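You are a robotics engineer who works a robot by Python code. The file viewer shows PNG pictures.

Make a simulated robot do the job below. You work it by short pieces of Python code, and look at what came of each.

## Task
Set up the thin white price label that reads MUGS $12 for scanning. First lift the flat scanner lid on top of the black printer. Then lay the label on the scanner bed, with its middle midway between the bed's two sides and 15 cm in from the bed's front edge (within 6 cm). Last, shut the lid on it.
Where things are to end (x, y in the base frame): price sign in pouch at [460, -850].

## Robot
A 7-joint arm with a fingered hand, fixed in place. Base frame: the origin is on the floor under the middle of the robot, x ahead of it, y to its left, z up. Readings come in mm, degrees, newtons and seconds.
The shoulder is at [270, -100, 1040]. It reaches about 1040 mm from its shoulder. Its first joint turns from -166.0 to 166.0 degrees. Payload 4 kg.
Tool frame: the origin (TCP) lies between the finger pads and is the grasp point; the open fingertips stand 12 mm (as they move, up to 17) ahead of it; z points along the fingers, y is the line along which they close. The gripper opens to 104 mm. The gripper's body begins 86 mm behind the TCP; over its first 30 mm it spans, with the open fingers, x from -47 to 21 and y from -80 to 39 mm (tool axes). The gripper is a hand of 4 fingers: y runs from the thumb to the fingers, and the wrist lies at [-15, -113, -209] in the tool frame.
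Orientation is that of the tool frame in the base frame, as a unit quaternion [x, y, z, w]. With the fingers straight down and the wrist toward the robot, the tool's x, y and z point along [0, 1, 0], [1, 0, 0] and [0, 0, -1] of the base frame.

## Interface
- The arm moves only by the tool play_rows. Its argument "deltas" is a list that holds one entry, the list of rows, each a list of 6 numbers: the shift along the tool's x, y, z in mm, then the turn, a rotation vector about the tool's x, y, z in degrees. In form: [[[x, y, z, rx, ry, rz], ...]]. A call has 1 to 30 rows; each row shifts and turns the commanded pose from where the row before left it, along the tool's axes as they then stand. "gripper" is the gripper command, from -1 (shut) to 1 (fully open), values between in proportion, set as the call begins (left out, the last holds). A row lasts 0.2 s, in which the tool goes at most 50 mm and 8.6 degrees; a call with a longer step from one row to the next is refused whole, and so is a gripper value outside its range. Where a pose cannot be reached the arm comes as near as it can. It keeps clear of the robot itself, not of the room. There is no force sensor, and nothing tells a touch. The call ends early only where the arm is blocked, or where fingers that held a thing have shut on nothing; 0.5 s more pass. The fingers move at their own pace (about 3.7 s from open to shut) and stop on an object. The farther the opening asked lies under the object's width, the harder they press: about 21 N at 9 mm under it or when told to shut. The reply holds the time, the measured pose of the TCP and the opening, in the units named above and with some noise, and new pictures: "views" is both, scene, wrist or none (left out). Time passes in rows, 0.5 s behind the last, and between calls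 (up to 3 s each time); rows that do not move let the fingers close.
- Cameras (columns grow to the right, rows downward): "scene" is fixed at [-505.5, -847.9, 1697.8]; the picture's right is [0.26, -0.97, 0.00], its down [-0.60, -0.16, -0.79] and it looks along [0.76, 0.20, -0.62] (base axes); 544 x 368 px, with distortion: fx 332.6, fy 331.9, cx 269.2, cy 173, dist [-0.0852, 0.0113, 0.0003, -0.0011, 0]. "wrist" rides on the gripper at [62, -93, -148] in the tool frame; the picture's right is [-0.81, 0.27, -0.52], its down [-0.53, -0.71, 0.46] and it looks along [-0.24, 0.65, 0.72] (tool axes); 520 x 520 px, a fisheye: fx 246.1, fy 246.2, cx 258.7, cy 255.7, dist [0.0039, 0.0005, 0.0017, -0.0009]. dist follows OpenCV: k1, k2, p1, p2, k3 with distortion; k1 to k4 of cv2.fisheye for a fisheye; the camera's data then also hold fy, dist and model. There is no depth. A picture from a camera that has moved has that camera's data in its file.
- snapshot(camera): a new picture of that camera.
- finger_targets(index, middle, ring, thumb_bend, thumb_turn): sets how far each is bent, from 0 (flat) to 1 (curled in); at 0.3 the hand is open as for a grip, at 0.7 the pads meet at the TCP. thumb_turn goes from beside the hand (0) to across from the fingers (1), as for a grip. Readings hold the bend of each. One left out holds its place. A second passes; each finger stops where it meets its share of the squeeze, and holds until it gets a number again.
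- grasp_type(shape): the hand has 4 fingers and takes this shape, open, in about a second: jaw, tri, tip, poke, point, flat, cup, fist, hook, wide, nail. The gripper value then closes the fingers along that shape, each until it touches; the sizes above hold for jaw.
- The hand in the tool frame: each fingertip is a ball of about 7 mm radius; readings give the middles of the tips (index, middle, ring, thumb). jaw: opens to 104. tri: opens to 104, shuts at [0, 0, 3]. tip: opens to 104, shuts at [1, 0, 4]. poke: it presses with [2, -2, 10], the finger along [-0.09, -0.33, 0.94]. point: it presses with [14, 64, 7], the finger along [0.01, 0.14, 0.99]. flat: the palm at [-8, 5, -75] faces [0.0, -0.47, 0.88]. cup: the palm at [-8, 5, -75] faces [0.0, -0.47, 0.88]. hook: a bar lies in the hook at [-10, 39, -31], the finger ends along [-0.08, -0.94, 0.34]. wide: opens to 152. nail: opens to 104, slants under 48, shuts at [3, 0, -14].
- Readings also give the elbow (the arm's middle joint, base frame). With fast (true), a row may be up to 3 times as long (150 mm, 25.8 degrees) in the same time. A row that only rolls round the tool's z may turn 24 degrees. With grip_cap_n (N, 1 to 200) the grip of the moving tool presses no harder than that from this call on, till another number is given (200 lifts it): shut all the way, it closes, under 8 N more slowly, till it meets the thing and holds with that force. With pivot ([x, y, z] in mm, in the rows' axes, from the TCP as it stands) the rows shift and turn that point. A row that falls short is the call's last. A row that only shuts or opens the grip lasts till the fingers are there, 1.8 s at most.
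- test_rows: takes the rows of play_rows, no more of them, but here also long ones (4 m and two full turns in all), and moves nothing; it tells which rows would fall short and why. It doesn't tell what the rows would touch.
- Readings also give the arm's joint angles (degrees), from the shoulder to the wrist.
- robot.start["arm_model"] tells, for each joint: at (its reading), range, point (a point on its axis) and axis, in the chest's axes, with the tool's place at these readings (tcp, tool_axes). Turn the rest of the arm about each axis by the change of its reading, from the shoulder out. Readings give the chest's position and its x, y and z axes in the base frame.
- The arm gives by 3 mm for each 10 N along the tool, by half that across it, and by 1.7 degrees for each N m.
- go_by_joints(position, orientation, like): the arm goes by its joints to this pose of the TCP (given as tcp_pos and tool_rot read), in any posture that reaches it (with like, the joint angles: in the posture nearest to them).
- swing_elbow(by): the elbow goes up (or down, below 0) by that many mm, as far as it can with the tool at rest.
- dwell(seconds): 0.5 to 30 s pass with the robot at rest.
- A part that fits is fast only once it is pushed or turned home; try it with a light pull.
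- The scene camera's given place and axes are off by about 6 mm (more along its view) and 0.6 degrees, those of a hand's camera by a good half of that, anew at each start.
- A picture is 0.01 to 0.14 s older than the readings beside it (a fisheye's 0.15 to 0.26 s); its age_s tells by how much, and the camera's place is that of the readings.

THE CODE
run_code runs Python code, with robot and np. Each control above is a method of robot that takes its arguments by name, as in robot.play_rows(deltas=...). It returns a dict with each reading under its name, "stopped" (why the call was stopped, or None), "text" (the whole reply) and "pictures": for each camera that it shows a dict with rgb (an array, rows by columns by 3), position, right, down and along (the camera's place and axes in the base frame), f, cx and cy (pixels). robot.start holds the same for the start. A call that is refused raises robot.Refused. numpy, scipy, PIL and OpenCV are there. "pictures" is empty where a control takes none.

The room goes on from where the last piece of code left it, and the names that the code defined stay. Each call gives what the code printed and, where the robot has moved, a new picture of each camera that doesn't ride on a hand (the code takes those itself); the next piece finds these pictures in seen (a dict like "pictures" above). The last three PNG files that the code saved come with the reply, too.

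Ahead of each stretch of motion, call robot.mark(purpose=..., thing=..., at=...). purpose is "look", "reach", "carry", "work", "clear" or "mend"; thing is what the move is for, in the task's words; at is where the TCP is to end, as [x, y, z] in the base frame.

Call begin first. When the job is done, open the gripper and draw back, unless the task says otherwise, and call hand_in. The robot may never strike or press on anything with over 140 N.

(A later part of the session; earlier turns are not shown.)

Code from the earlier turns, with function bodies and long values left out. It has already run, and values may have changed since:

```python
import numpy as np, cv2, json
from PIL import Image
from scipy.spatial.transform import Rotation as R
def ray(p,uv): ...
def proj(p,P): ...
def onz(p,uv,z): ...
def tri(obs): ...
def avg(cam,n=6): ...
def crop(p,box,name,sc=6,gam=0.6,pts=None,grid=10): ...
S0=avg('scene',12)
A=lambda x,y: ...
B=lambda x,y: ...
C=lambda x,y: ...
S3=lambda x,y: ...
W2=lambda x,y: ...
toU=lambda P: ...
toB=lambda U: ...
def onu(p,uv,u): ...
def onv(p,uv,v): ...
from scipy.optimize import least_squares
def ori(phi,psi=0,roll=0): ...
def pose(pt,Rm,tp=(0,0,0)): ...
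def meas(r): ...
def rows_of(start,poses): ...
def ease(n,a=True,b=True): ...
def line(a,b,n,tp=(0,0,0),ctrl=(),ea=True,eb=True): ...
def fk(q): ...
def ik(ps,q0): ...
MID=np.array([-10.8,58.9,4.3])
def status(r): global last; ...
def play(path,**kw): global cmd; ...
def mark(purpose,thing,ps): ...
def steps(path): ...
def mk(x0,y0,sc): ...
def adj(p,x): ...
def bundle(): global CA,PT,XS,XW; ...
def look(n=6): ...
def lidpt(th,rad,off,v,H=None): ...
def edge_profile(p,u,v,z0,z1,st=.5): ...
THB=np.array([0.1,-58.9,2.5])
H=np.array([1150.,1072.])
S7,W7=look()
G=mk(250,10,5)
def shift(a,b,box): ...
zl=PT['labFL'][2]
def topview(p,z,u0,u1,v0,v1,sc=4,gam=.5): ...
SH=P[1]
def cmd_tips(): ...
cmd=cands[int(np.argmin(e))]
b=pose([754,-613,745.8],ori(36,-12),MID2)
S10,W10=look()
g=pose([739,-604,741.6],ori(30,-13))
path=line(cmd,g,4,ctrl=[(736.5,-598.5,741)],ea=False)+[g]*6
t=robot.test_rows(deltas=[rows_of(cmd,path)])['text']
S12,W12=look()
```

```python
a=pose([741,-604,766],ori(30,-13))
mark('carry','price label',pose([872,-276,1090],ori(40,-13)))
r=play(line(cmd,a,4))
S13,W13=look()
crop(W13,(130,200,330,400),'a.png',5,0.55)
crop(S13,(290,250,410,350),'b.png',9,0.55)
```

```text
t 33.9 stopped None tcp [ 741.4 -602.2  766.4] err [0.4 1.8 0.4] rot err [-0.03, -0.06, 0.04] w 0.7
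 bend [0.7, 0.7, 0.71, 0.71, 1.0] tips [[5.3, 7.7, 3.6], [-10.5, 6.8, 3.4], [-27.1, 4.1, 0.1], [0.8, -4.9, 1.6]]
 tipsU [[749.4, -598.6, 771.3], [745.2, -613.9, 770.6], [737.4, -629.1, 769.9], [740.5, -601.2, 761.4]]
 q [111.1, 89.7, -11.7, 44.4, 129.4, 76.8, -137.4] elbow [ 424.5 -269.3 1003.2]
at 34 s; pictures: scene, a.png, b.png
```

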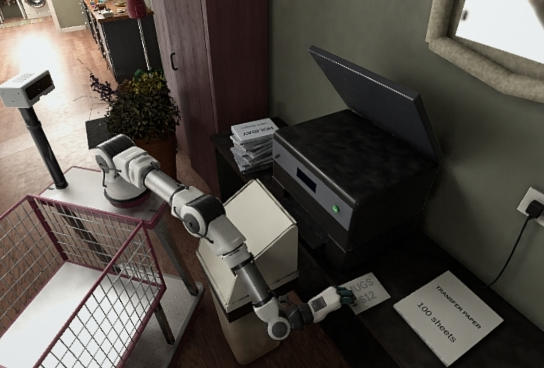

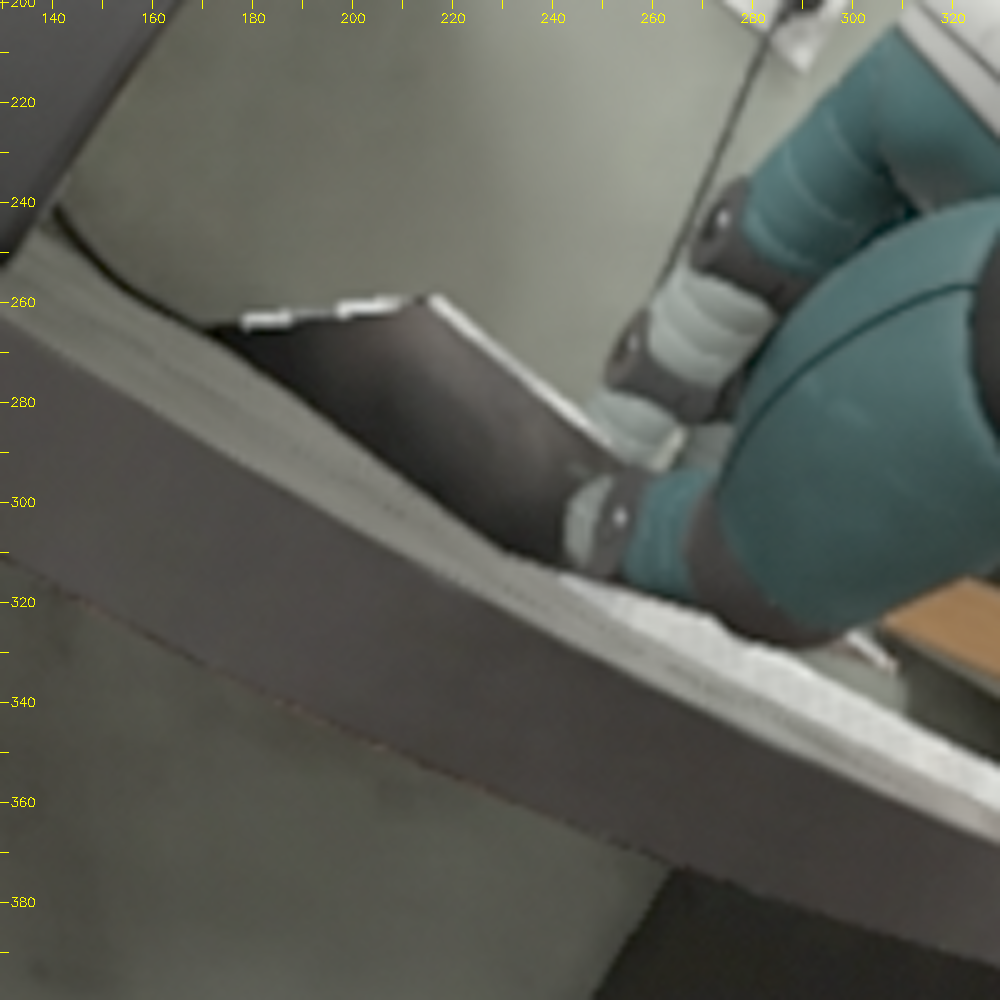

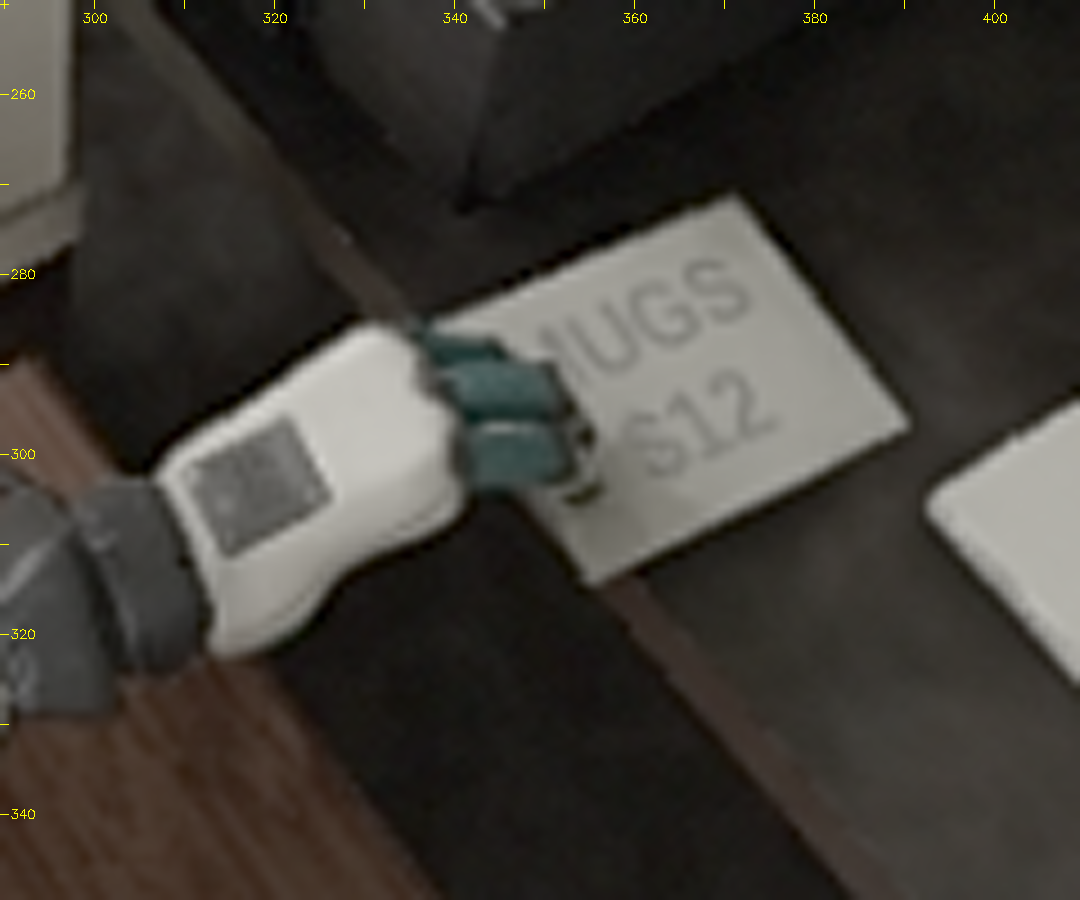

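```python
a=pose([748,-604,880],ori(30,-13))
r=play(line(cmd,a,9))
S14,W14=look()
crop(W14,(80,200,330,450),'a.png',4,0.55)
crop(S14,(300,220,420,320),'b.png',9,0.55)
```

```text
t 36.1 stopped None tcp [ 746.5 -602.4  880.1] err [-1.5  1.6  0.1] rot err [-0.03, 0.06, 0.16] w 0.0
 bend [0.69, 0.7, 0.71, 0.71, 1.0] tips [[5.9, 8.4, 3.7], [-11.4, 5.8, 4.3], [-28.9, 2.2, -1.2], [1.8, -4.1, 2.4]]
 tipsU [[755.0, -598.3, 885.5], [750.4, -615.0, 883.0], [740.1, -630.6, 882.6], [746.9, -600.6, 875.3]]
 q [109.7, 75.5, -11.7, 57.0, 127.6, 76.2, -135.6] elbow [ 433.7 -262.4 1106.1]
at 36 s; pictures: scene, a.png, b.png
```

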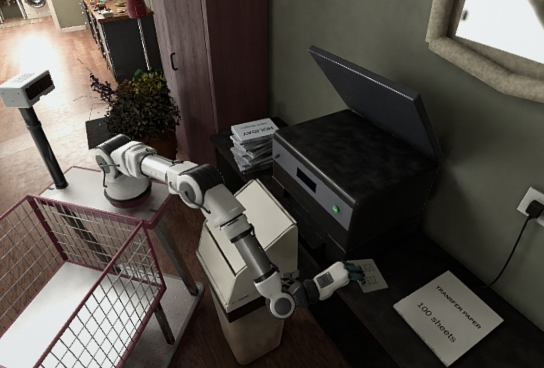

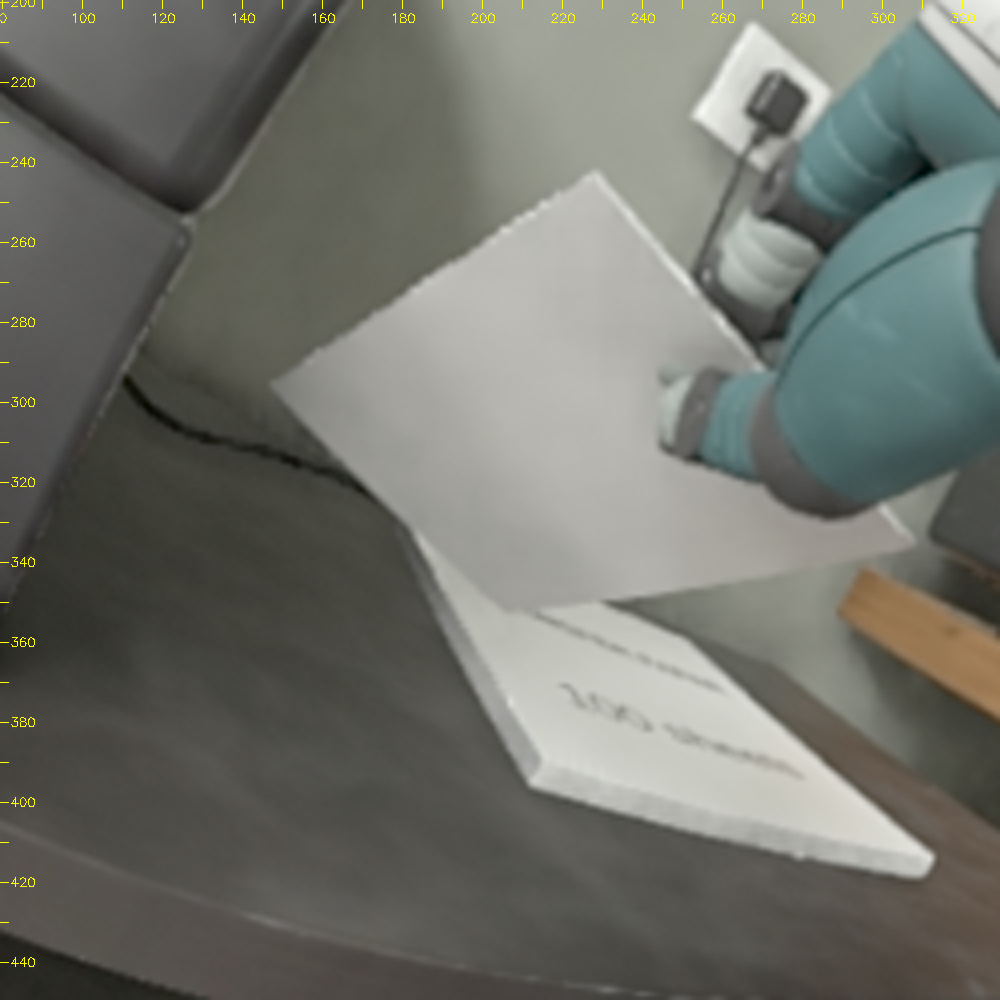

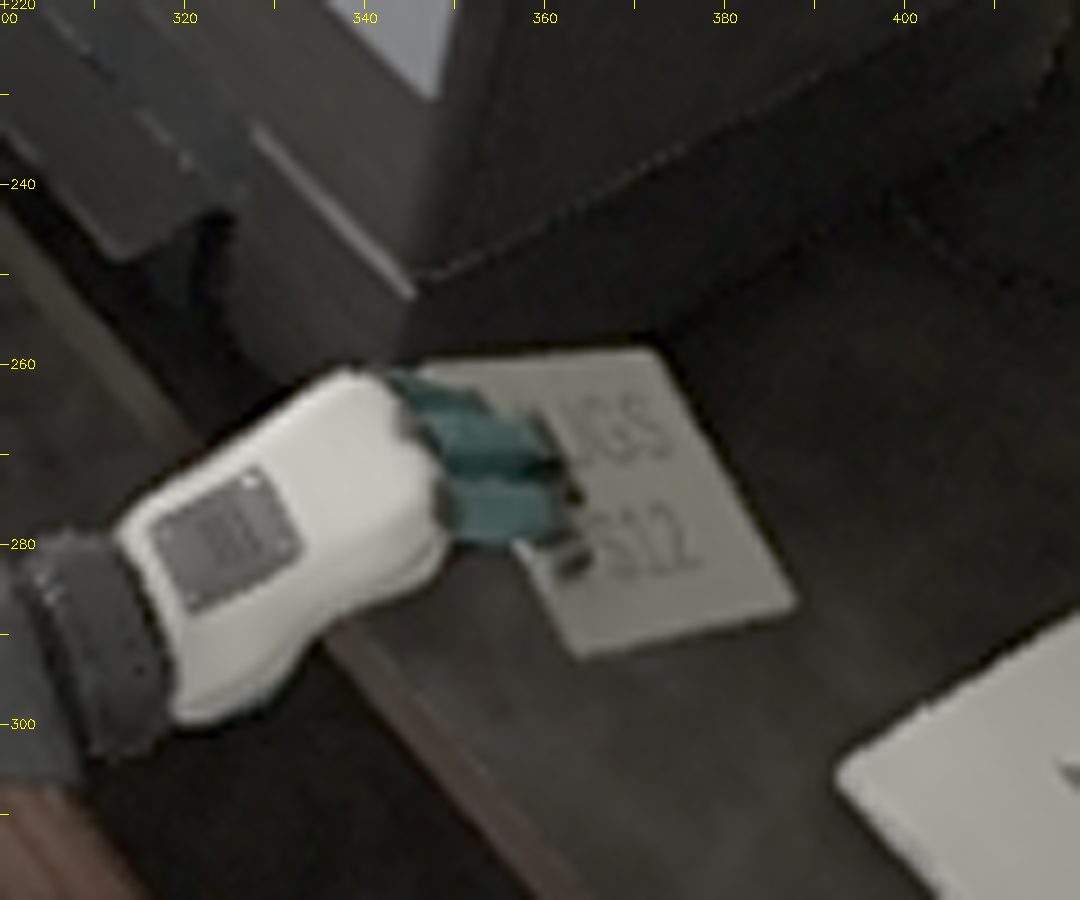

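```python
r14=last
X=mk(80,200,4);Y=mk(300,220,9)
LC=np.array([[-77,52,0],[-77,-52,0],[77,-52,0],[77,52,0.]]) # FL FR BR BL
def fitlabel(obs,x0):
    def f(x):
        P=toB(x[:3]+LC@R.from_euler('ZYX',x[3:],degrees=True).as_matrix().T)
        return np.concatenate([proj(p,P[i])-uv for p,i,uv in obs])
    s=least_squares(f,x0);print('label',s.x,'res',s.fun);return s.x[:3],R.from_euler('ZYX',s.x[3:],degrees=True).as_matrix()
Lp,LR=fitlabel([(W14,0,X(598,171)),(W14,1,X(917,545)),(W14,2,X(505,612)),(W14,3,X(270,384)),(S14,1,Y(579,659)),(S14,2,Y(799,605)),(S14,3,Y(654,347))],[800,-605,845,0,30,0])
m=meas(r14);LT=(Lp+LC@LR.T-m[0])@m[1];print('corners in tool',LT,'world',Lp+LC@LR.T)
print('tips in label',(m[0]+np.array(r14['fingertips'])@m[1].T-Lp)@LR)
Image.fromarray(topview(S14,1071,740,1200,-560,0,sc=2)).save('a.png')
print('lid FR bottom',onv(S7,G(817,452),-503),'top',onv(S7,G(849,420),-503))
```

```text
label [ 804.3 -606.2  848.5    2.7   32.4   18.7] res [-0.4 -0.5  0.6  0.6  0.4  0.5 -0.7 -0.4  1.2  0.4  1.   0.1 -0.1 -0.5]
corners in tool [[ 41.5  15.5 -20.6]
 [-58.2  -4.3   1.6]
 [-23.2 -12.9 151.3]
 [ 76.5   6.9 129.1]] world [[ 745.9 -559.7  903.8]
 [ 732.8 -658.9  875.6]
 [ 862.7 -652.7  793.2]
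 [ 875.8 -553.5  821.4]]
tips in label [[-61.1  11.3   1.6]
 [-64.3  -5.9   2.1]
 [-73.4 -22.1   1. ]
 [-62.6   5.3 -10.1]]
lid FR bottom [ 918.4 -503.  1349.6] top [ 937.2 -503.  1362.5]
at 36 s; pictures: a.png
```

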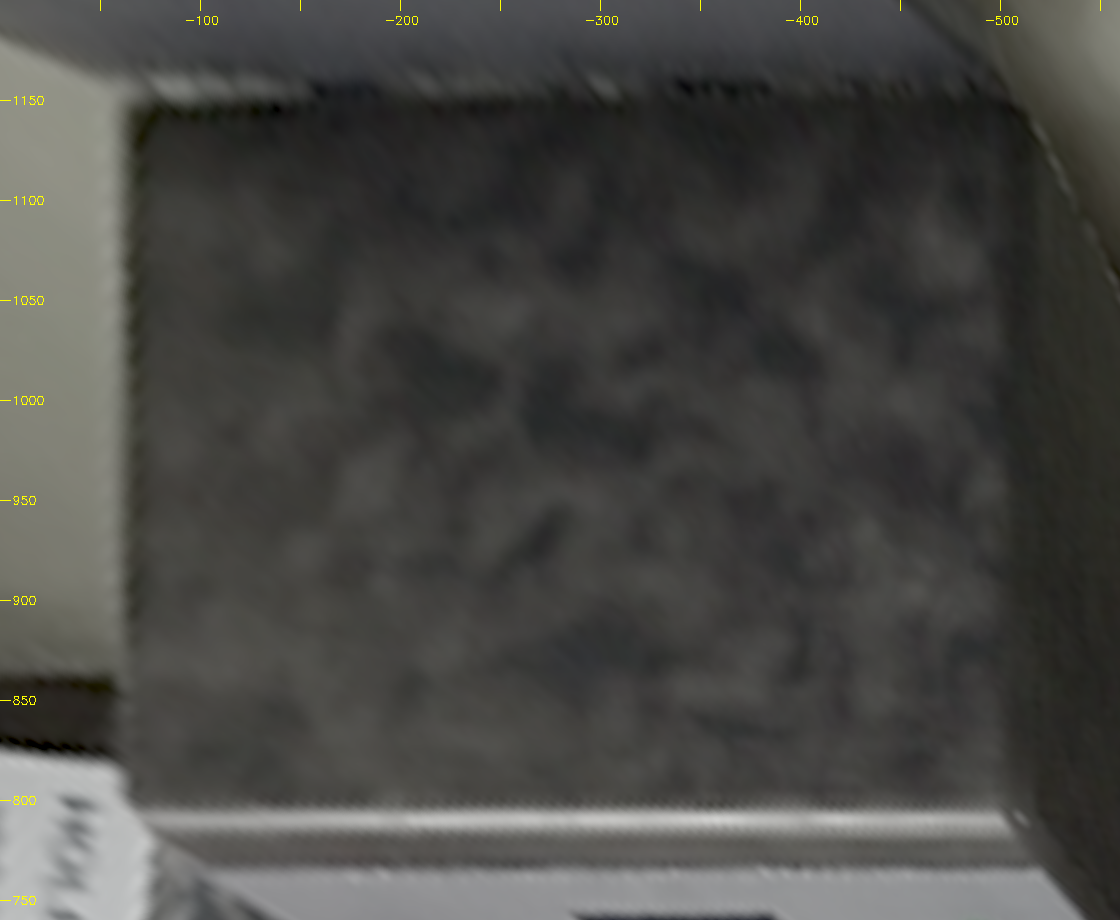

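```python
o=ori(31,-13,-8)
cw=LT@o.T;print(cw)
a=pose([1012-cw[2:,0].mean(),-279-cw[:,1].mean(),1071+14-cw[:,2].min()],o)
path=line(cmd,a,27,ctrl=[(742,-625,1260),(770,-520,1270)]);print(a[0],steps(path))
def boxdist(P,lo,hi):return np.linalg.norm(np.maximum(0,np.maximum(np.array(lo)-P,P-np.array(hi))),axis=1).min()
edge=np.concatenate([np.linspace(LT[i],LT[(i+1)%4],8) for i in range(4)])
print([round(boxdist(p[0]+edge@p[1].T,[778,-507,735],[1180,-55,1072])) for p in path])
t=robot.test_rows(deltas=[rows_of(cmd,path+[pose([872,-275,1088],ori(37,-13)),pose([880,-275,1095],ori(80,-13))])])['text'];print(t)
if t.startswith('every') and steps(path)[0]<49:
    r=play(path)
    S15,W15=look()
    crop(W15,(80,200,330,450),'a.png',4,0.55)
    crop(S15,(270,100,400,210),'b.png',9,0.55)
```

```text
[[ -2.7  45.   18.8]
 [ -9.9 -57.4   2.5]
 [116.  -52.2 -86.1]
 [123.2  50.3 -69.8]]
[ 892.4 -275.4 1171.1] (np.float64(40.02303440323453), np.float64(0.3359232066401085))
[49, 50, 51, 51, 49, 46, 42, 37, 30, 31, 40, 52, 61, 66, 70, 71, 69, 66, 64, 61, 55, 48, 40, 30, 22, 16, 13]
every row is in reach
fingertips at the last pose, as now bent (base frame): [[439.0, -821.0, 1093.0], [424.0, -828.0, 1092.0], [407.0, -834.0, 1097.0], [428.0, -813.0, 1092.0]]
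t 41.8 stopped None tcp [ 893.5 -274.8 1170.5] err [ 1.1  0.6 -0.6] rot err [-0.15, 0.04, -0.05] w 0.0
 bend [0.7, 0.7, 0.71, 0.7, 1.0] tips [[5.7, 6.2, 2.8], [-11.4, 5.8, 4.3], [-26.4, 4.3, -1.3], [-0.3, -4.8, 2.4]]
 tipsU [[900.0, -269.6, 1173.6], [898.4, -286.7, 1174.6], [890.6, -300.3, 1178.0], [892.9, -275.7, 1165.2]]
 q [80.2, 27.2, -10.8, 103.5, 137.4, 59.2, -151.5] elbow [ 443.7  -17.  1399.2]
at 42 s; pictures: scene, a.png, b.png
```

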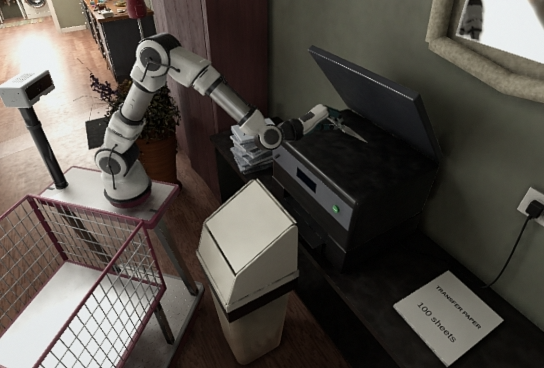

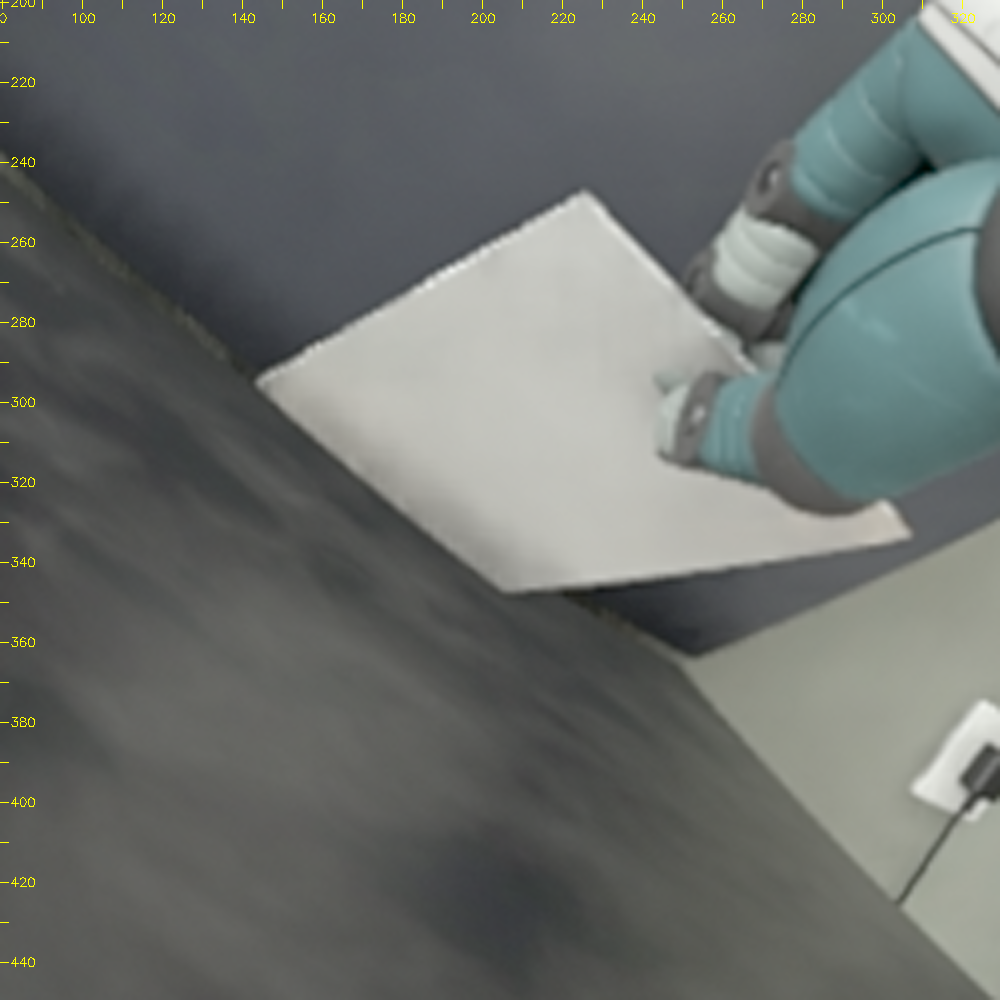

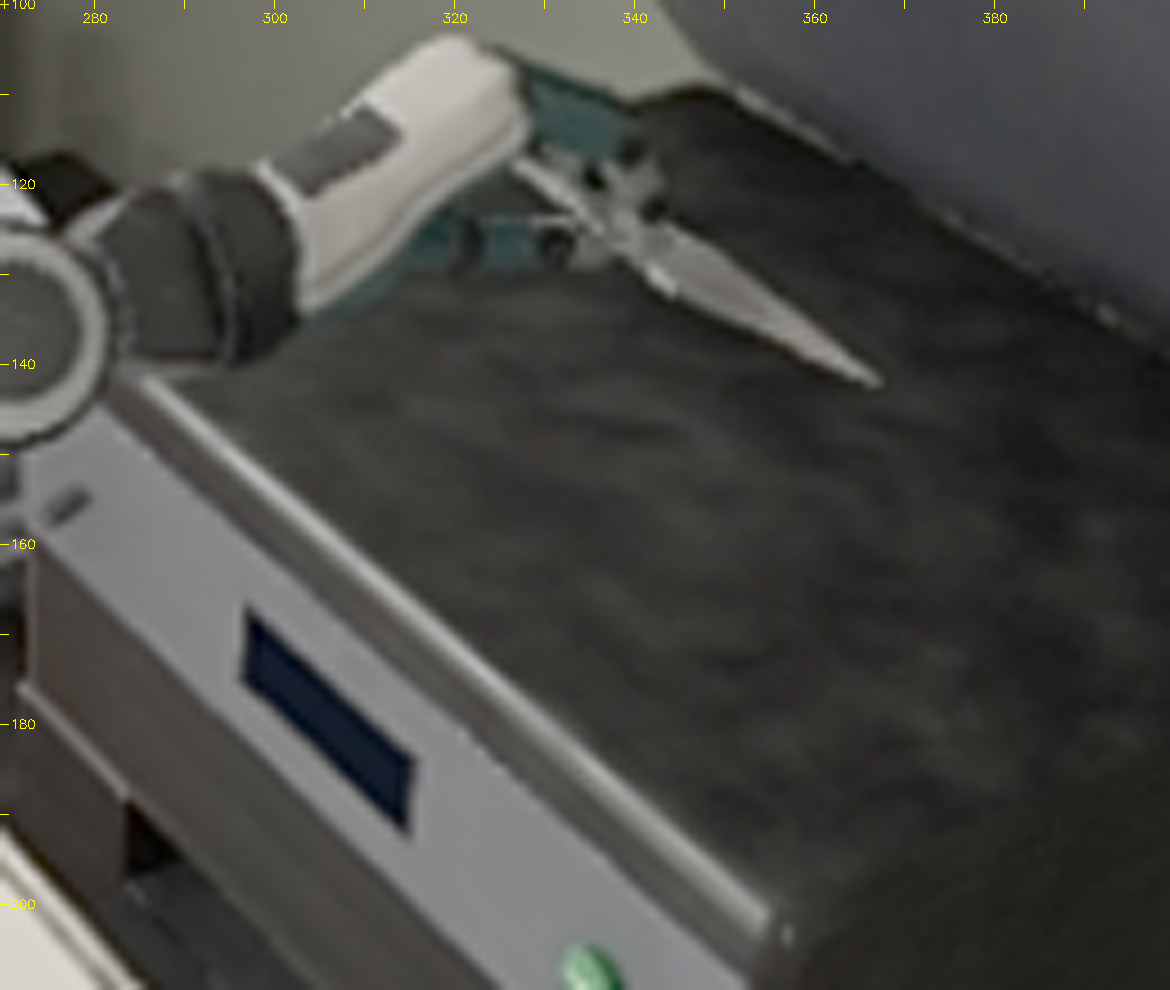

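```python
z0=cmd[0][2];u0=cmd[0][0];path=[]
for t in ease(9):
    z=z0+(1089-z0)*t;u=min(u0,1010-np.sqrt(142**2-(z-1071)**2))
    path.append(pose([u,-275,z],ori(31+7*t,-13,-8+5*t)))
for p in path[-3:]:print(p[0],[p[0]+p[1]@c for c in ([21,-80,-86],[-47,-80,-86],[62,-93,-148],[-15,-113,-209])])
r=play(path)
S16,W16=look()
crop(W16,(80,200,330,450),'a.png',4,0.55)
crop(S16,(270,100,400,210),'b.png',9,0.55)
Image.fromarray(topview(S16,1072,740,1200,-560,0,sc=2)).save('c.png')
```

```text
[ 870.8 -275.  1099.3] [array([ 759.9, -233.1, 1086.5]), array([ 747.1, -299.8, 1089.9]), array([ 711.6, -180.8, 1111.5]), array([ 637.7, -243.9, 1136.2])]
[ 869.6 -275.  1092.4] [array([ 758.7, -232.5, 1080.9]), array([ 745.7, -299.2, 1083.9]), array([ 710.9, -180.2, 1106.7]), array([ 637. , -243.2, 1131.7])]
[ 869.1 -275.  1089. ] [array([ 758.3, -232.2, 1078.1]), array([ 745.2, -298.8, 1080.9]), array([ 710.7, -179.9, 1104.4]), array([ 636.7, -242.8, 1129.4])]
t 44.2 stopped None tcp [ 872.1 -275.4 1090. ] err [ 2.9 -0.4  1. ] rot err [-0.16, -0.28, 0.09] w 0.1
 bend [0.7, 0.7, 0.71, 0.7, 1.0] tips [[6.9, 6.0, 3.1], [-11.0, 7.7, 2.6], [-26.4, 4.3, -1.3], [0.1, -7.8, 2.4]]
 tipsU [[879.4, -269.7, 1092.5], [876.6, -287.3, 1095.0], [868.6, -301.4, 1095.3], [869.2, -275.1, 1082.4]]
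 q [80.7, 29.8, -10.7, 109.8, 139.8, 59.1, -153.1] elbow [ 455.9  -28.1 1387.7]
at 44 s; pictures: scene, a.png, b.png, c.png
```

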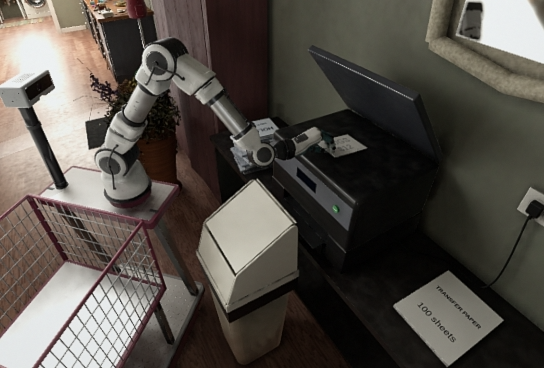

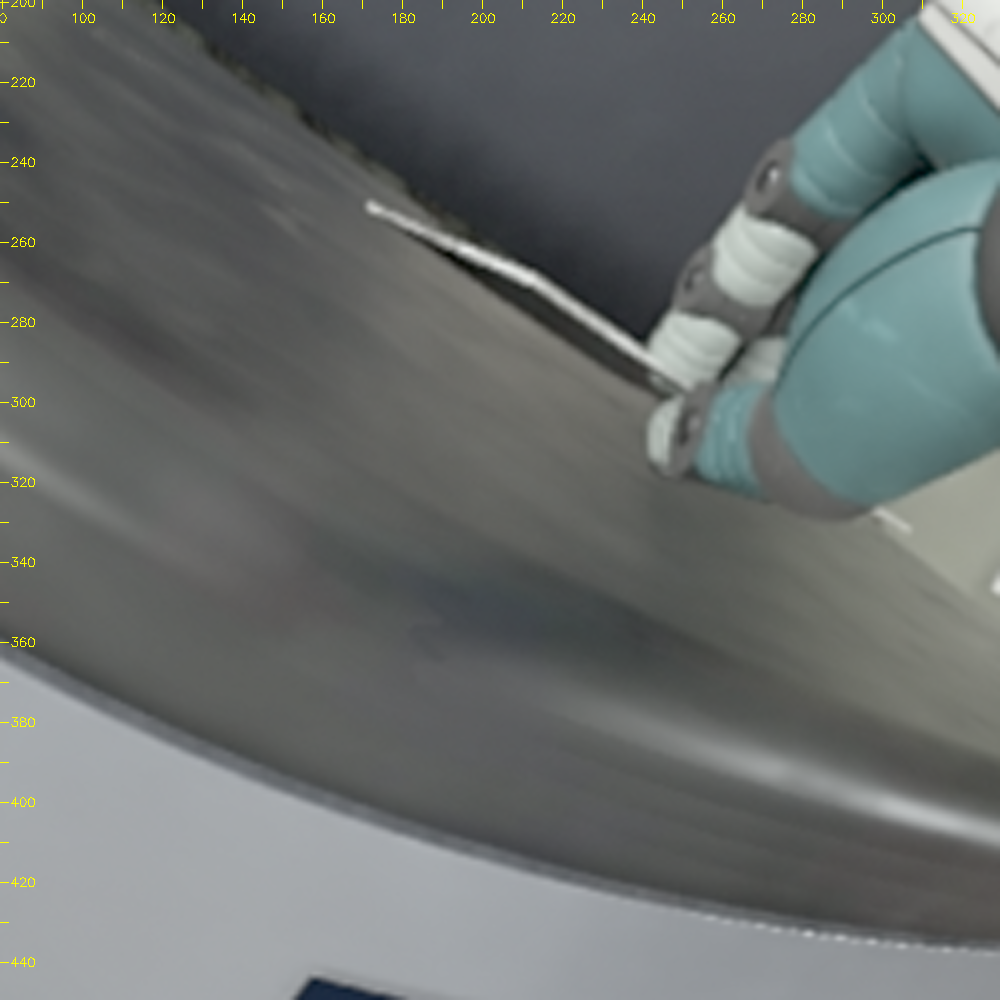

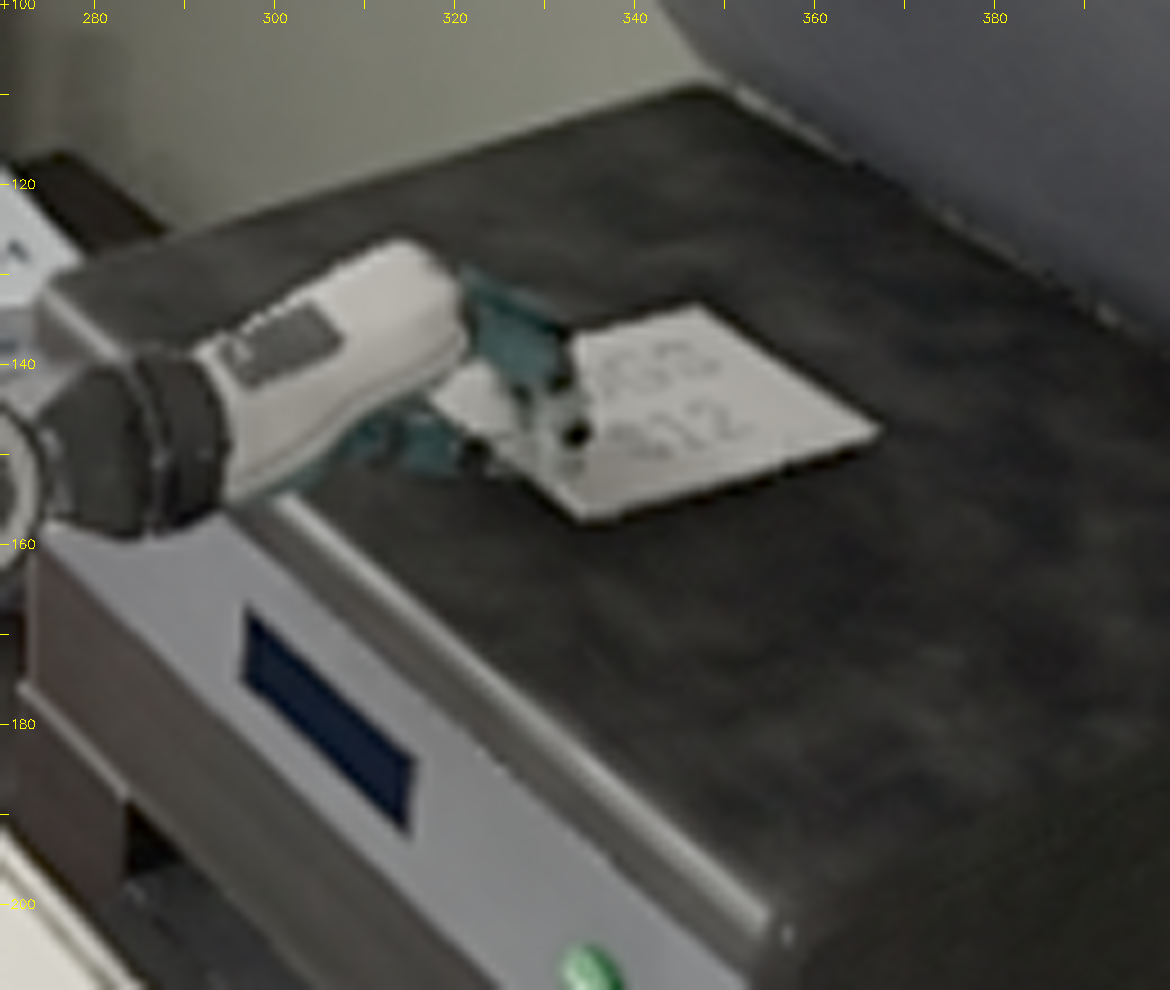

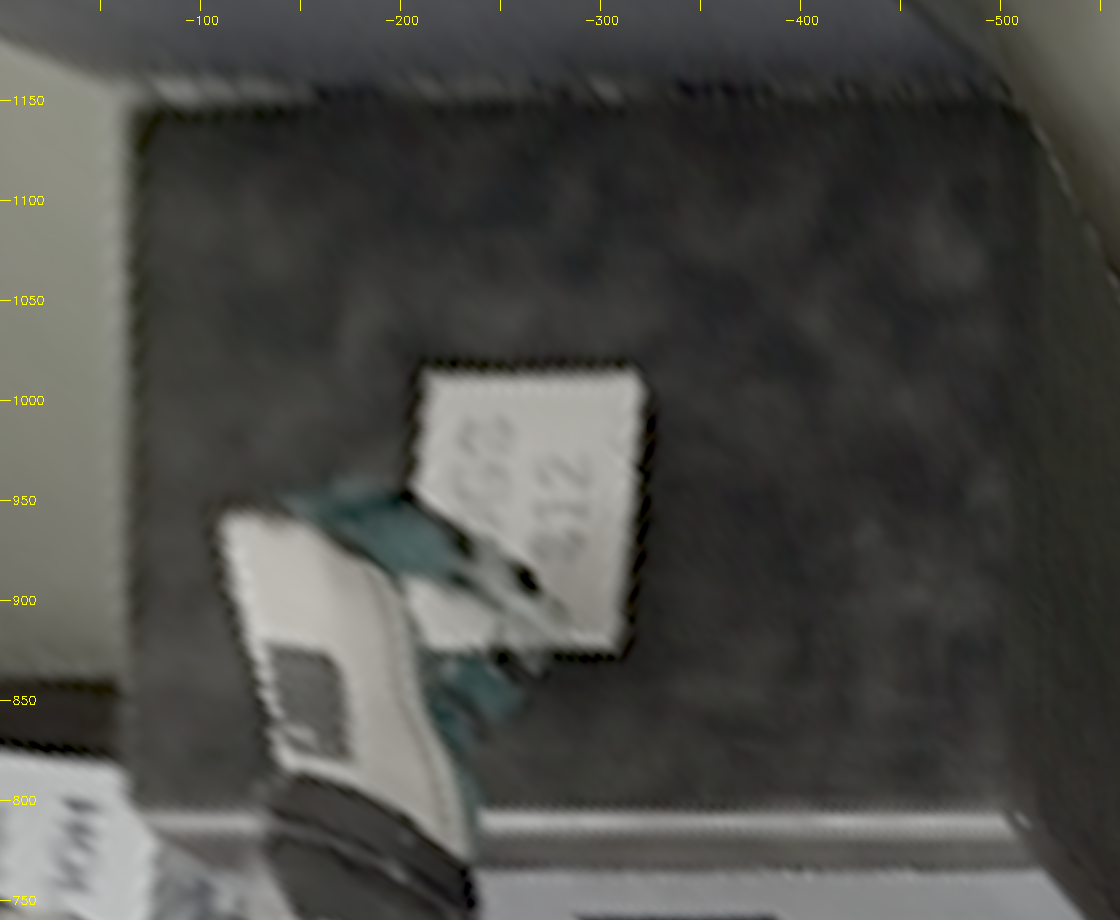

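```python
end=pose([832,-272,1088],ori(68,-13,0),[0,-7,2.5])
mark('clear','price label',end)
r=robot.finger_targets(index=.5,middle=.5,ring=.5);status(r)
TH2=np.array(r['fingertips'][3]);m=meas(r);off=(m[0]+m[1]@TH2)-(cmd[0]+cmd[1]@TH2);print('off',off)
S17,W17=look(3)
crop(W17,(80,200,330,450),'c.png',4,0.55)
a=pose([862,-276,1082],ori(68,-13,0),TH2);b=pose([832,-274,1084],ori(68,-13,0),TH2)
path=line(cmd,a,6,TH2)+line(a,b,4,TH2)
t=robot.test_rows(deltas=[rows_of(cmd,path)])['text'];print(t,steps(path))
if t.startswith('every'):
    r=play(path)
    S18,W18=look()
    crop(W18,(80,120,380,450),'a.png',3,0.55)
    Image.fromarray(topview(S18,1072,740,1200,-560,0,sc=2)).save('b.png')
```

```text
t 45.5 stopped None tcp [ 872.4 -275.6 1089.7] err [ 3.2 -0.6  0.7] rot err [-0.01, 0.22, 0.03] w 16.6
 bend [0.58, 0.57, 0.59, 0.72, 1.0] tips [[4.9, 22.5, 3.6], [-10.1, 23.6, 3.6], [-27.4, 22.2, -0.2], [0.4, -9.6, 3.4]]
 tipsU [[889.9, -273.3, 1104.9], [887.7, -288.1, 1106.4], [880.6, -304.3, 1108.4], [869.1, -274.9, 1080.0]]
 q [80.6, 29.6, -10.7, 109.6, 139.3, 58.3, -152.6] elbow [ 452.7  -26.7 1390.5]
off [ 3.2 -0.6  0.7]
every row is in reach
fingertips at the last pose, as now bent (base frame): [[416.0, -805.0, 1095.0], [404.0, -814.0, 1096.0], [388.0, -820.0, 1099.0], [396.0, -783.0, 1085.0]] (np.float64(10.04434611554625), np.float64(7.536550223241572))
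t 48.0 stopped None tcp [ 841.1 -275.4 1089.7] err [ 1.8  0.7 -1. ] rot err [0.02, 0.05, -0.3] w 26.4
 bend [0.5, 0.5, 0.5, 0.72, 1.0] tips [[6.7, 33.9, 3.4], [-11.0, 33.0, 3.8], [-26.7, 33.1, 0.5], [0.0, -8.0, 3.0]]
 tipsU [[874.5, -276.4, 1099.2], [869.7, -293.5, 1098.5], [865.0, -308.5, 1101.6], [835.0, -274.0, 1083.9]]
 q [79.6, 23.1, -10.9, 100.0, 89.0, 29.1, -102.4] elbow [ 424.2   -4.9 1413.6]
at 48 s; pictures: scene, c.png, a.png, b.png
```

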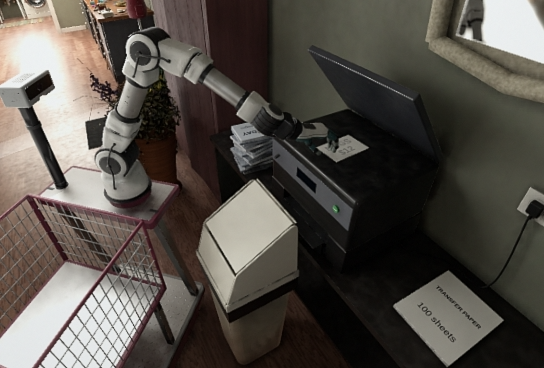

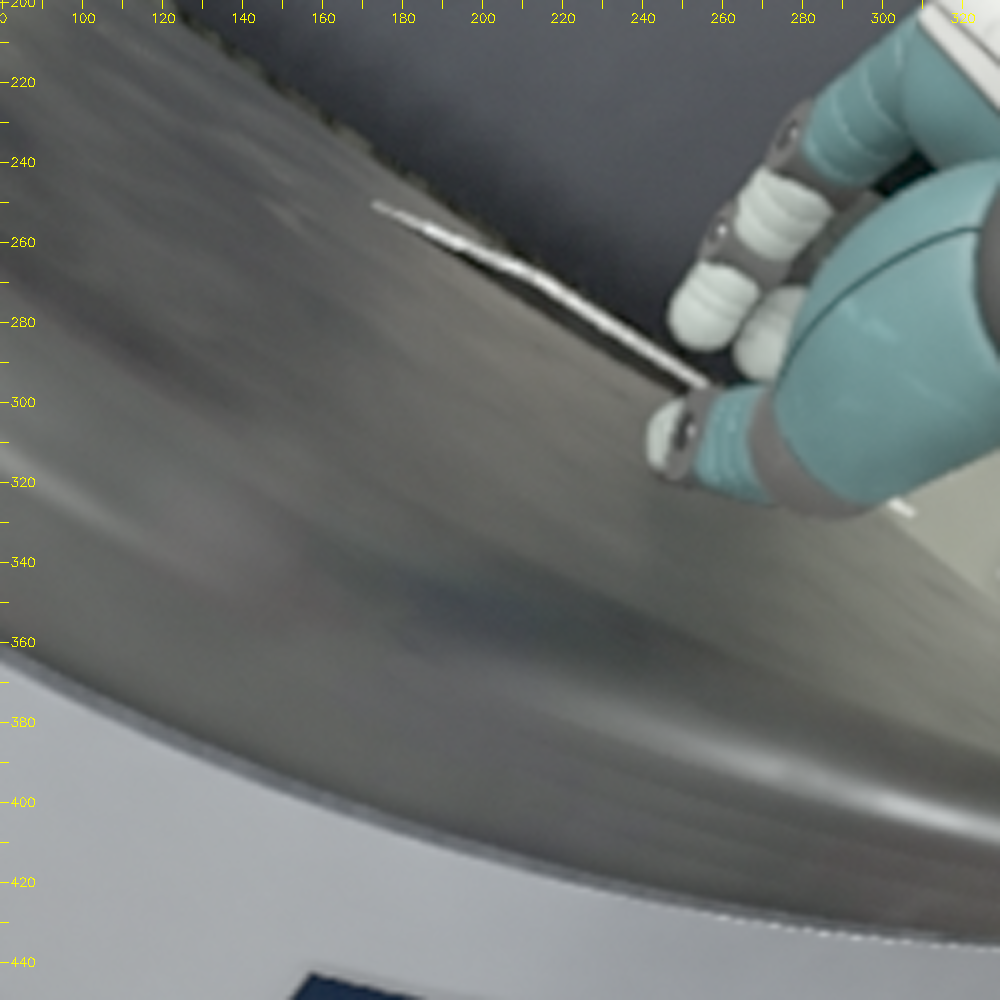

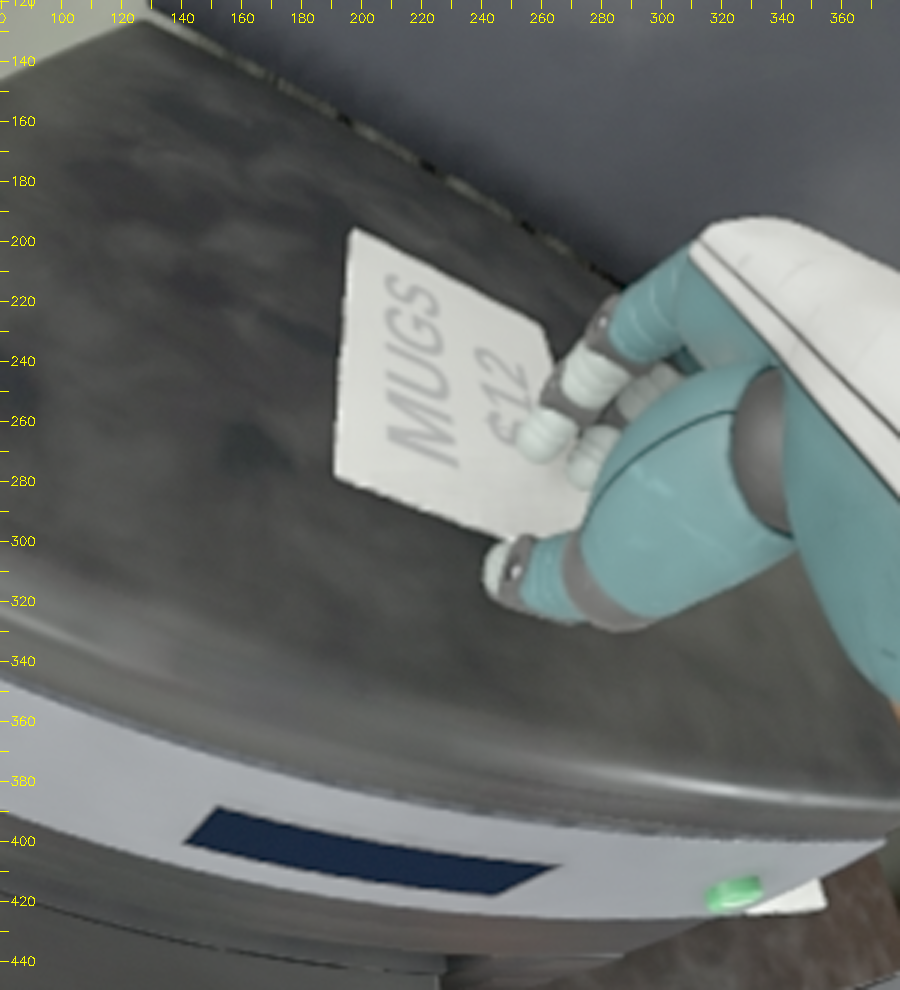

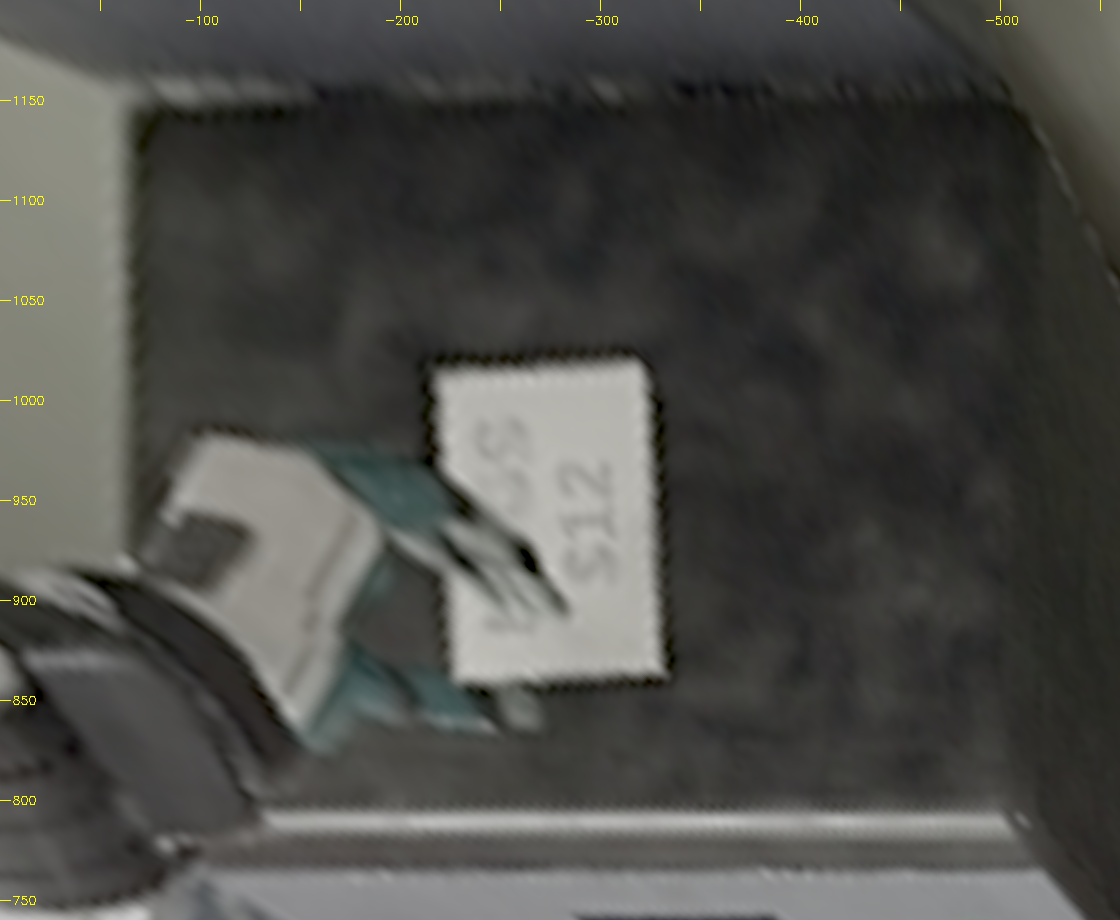

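```python
print('label centre base',toB([939,-275,1072]))
a=pose(lidpt(51.5,325,33,-275),ori(66,-8),MID)
p1=line(cmd,a,14,MID,ctrl=[(868,-295,1220),(850,-285,1350),(900,-277,1445)])
p2=[pose(lidpt(51.5-51.8*t,325,33,-275),ori(66-21*t,-8+4*t),MID) for t in ease(16)]
path=p1+p2;print(steps(path))
hp=np.array([[0,59,4],[0,57,-20],[0,52,-42],[0,38,-62],[0,22,-82],[0,-59,3],[0,-55,-40],[0,0,-80]])
def inlid(P,th):
    t=np.radians(th);du=P[:,0]-H[0];dz=P[:,2]-H[1];return np.c_[-du*np.cos(t)+dz*np.sin(t),P[:,1],du*np.sin(t)+dz*np.cos(t)]
cl=[round(boxdist(inlid(p[0]+hp@p[1].T,50.2),[0,-505,0],[355,-55,26])) for p in p1];print(cl)
print(np.array([np.r_[p[0]+p[1]@MID,p[0]+p[1]@THB] for p in path]))
t=robot.test_rows(deltas=[rows_of(cmd,path)])['text'];print(t)
```

```text
label centre base [ 469.5 -858.4 1072. ]
(np.float64(42.17550320979243), np.float64(1.6444256567059299))
[160, 150, 135, 112, 89, 67, 47, 36, 37, 33, 20, 15, 16, 16]
[[ 889.6 -298.9 1119.   784.9 -263.7 1076.4]
 [ 885.5 -298.  1139.6  780.7 -263.3 1096.9]
 [ 880.  -296.4 1171.   775.2 -262.3 1128. ]
 [ 874.6 -294.  1212.9  769.6 -260.8 1169.6]
 [ 871.9 -291.3 1253.8  766.8 -259.  1210.1]
 [ 872.7 -288.5 1292.   767.5 -257.1 1248. ]
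 [ 877.3 -285.8 1326.   772.  -255.1 1281.6]
 [ 886.  -283.1 1353.9  780.6 -253.3 1309.2]
 [ 898.9 -280.6 1373.8  793.4 -251.7 1328.7]
 [ 915.8 -278.5 1383.4  810.2 -250.4 1338. ]
 [ 936.5 -276.7 1380.4  830.8 -249.5 1334.7]
 [ 954.2 -275.7 1368.5  848.4 -249.2 1322.4]
 [ 966.9 -275.2 1355.2  861.1 -249.1 1309. ]
 [ 973.5 -275.  1346.9  867.7 -249.1 1300.6]
 [ 968.8 -275.  1343.8  863.3 -249.3 1296.7]
 [ 959.4 -275.  1337.3  854.5 -249.7 1288.8]
 [ 945.8 -275.  1327.   841.9 -250.2 1276.2]
 [ 928.6 -275.  1312.2  826.  -251.  1258.4]
 [ 912.5 -275.  1296.3  811.3 -251.7 1239.5]
 [ 897.5 -275.  1279.2  797.8 -252.5 1219.6]
 [ 883.7 -275.  1261.2  785.6 -253.2 1198.7]
 [ 871.2 -275.  1242.2  774.7 -253.9 1176.9]
 [ 860.  -275.  1222.4  765.3 -254.6 1154.4]
 [ 850.3 -275.  1201.9  757.4 -255.3 1131.2]
 [ 842.  -275.  1180.7  751.  -256.  1107.5]
 [ 835.1 -275.  1159.1  746.2 -256.6 1083.2]
 [ 829.9 -275.  1137.   743.  -257.3 1058.6]
 [ 826.9 -275.  1120.2  741.7 -257.8 1040. ]
 [ 825.4 -275.  1108.9  741.3 -258.1 1027.5]
 [ 824.8 -275.  1103.3  741.2 -258.2 1021.3]]
every row is in reach
fingertips at the last pose, as now bent (base frame): [[391.0, -753.0, 1085.0], [378.0, -764.0, 1085.0], [364.0, -772.0, 1088.0], [367.0, -734.0, 1057.0]]
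at 48 s; pictures: scene
```

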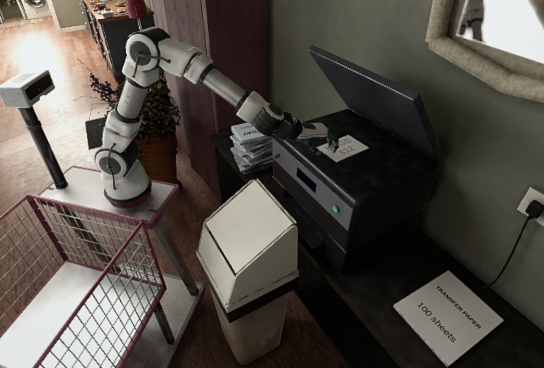

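```python
p1=line(cmd,a,14,MID,ctrl=[(868,-295,1225),(850,-285,1360),(908,-277,1452)]);path=p1+p2;print(steps(path))
mark('work','scanner lid',path[-1])
r=play(path,gripper=1,grip_cap_n=200);print(r['text'])
S19,W19=look()
crop(W19,(0,0,520,520),'a.png',2,0.6,grid=20)
crop(S19,(255,90,455,290),'b.png',6,0.5)
print('lid corner shift px',shift(S0,S19,(345,180,385,205)),'body',shift(S0,S19,(322,200,352,235)))
```

```text
(np.float64(43.6848324864774), np.float64(1.6444256567059299))
t 54.5 stopped None tcp [ 782.2 -260.1 1064.7] err [1.2 1.  0. ] rot err [0.06, 0.22, -0.23] w 101.3
 bend [0.31, 0.3, 0.3, 0.3, 0.97] tips [[6.1, 59.1, 1.5], [-11.2, 59.1, 3.6], [-26.8, 58.7, 0.2], [-0.1, -60.3, 2.0]]
 tipsU [[825.5, -257.2, 1105.3], [825.7, -274.6, 1103.8], [821.9, -289.9, 1105.9], [740.9, -257.1, 1020.8]]
 q [91.1, 24.9, -7.8, 117.5, 121.0, 61.8, -146.0] elbow [ 404.9  -37.3 1405.6]
time_s: 54.5
tcp_pos: [369.2, -737.0, 1064.7]
tool_rot: [0.867, 0.322, 0.133, 0.357]
gripper_width: 101.3
shape: jaw
bend: [0.31, 0.3, 0.3, 0.3, 0.97]
fingertips: [[6.1, 59.1, 1.5], [-11.2, 59.1, 3.6], [-26.8, 58.7, 0.2], [-0.1, -60.3, 2.0]]
joint angles: [91.1, 24.9, -7.8, 117.5, 121.0, 61.8, -146.0]
elbow: [259.9, -312.7, 1405.6]
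joints allow a turn about the tool's z of: [50.0, -190.0]
chest position: [271.1, -1.9, 1039.5]
chest axes: [[1.0, 0.0, -0.0012], [0.0, 1.0, 0.002], [0.0012, -0.002, 1.0]]
lid corner shift px [-0.029999999329447746, 0.029999999329447746] body [-0.009999999776482582, 0.11999999731779099]
at 54 s; pictures: scene, a.png, b.png
```

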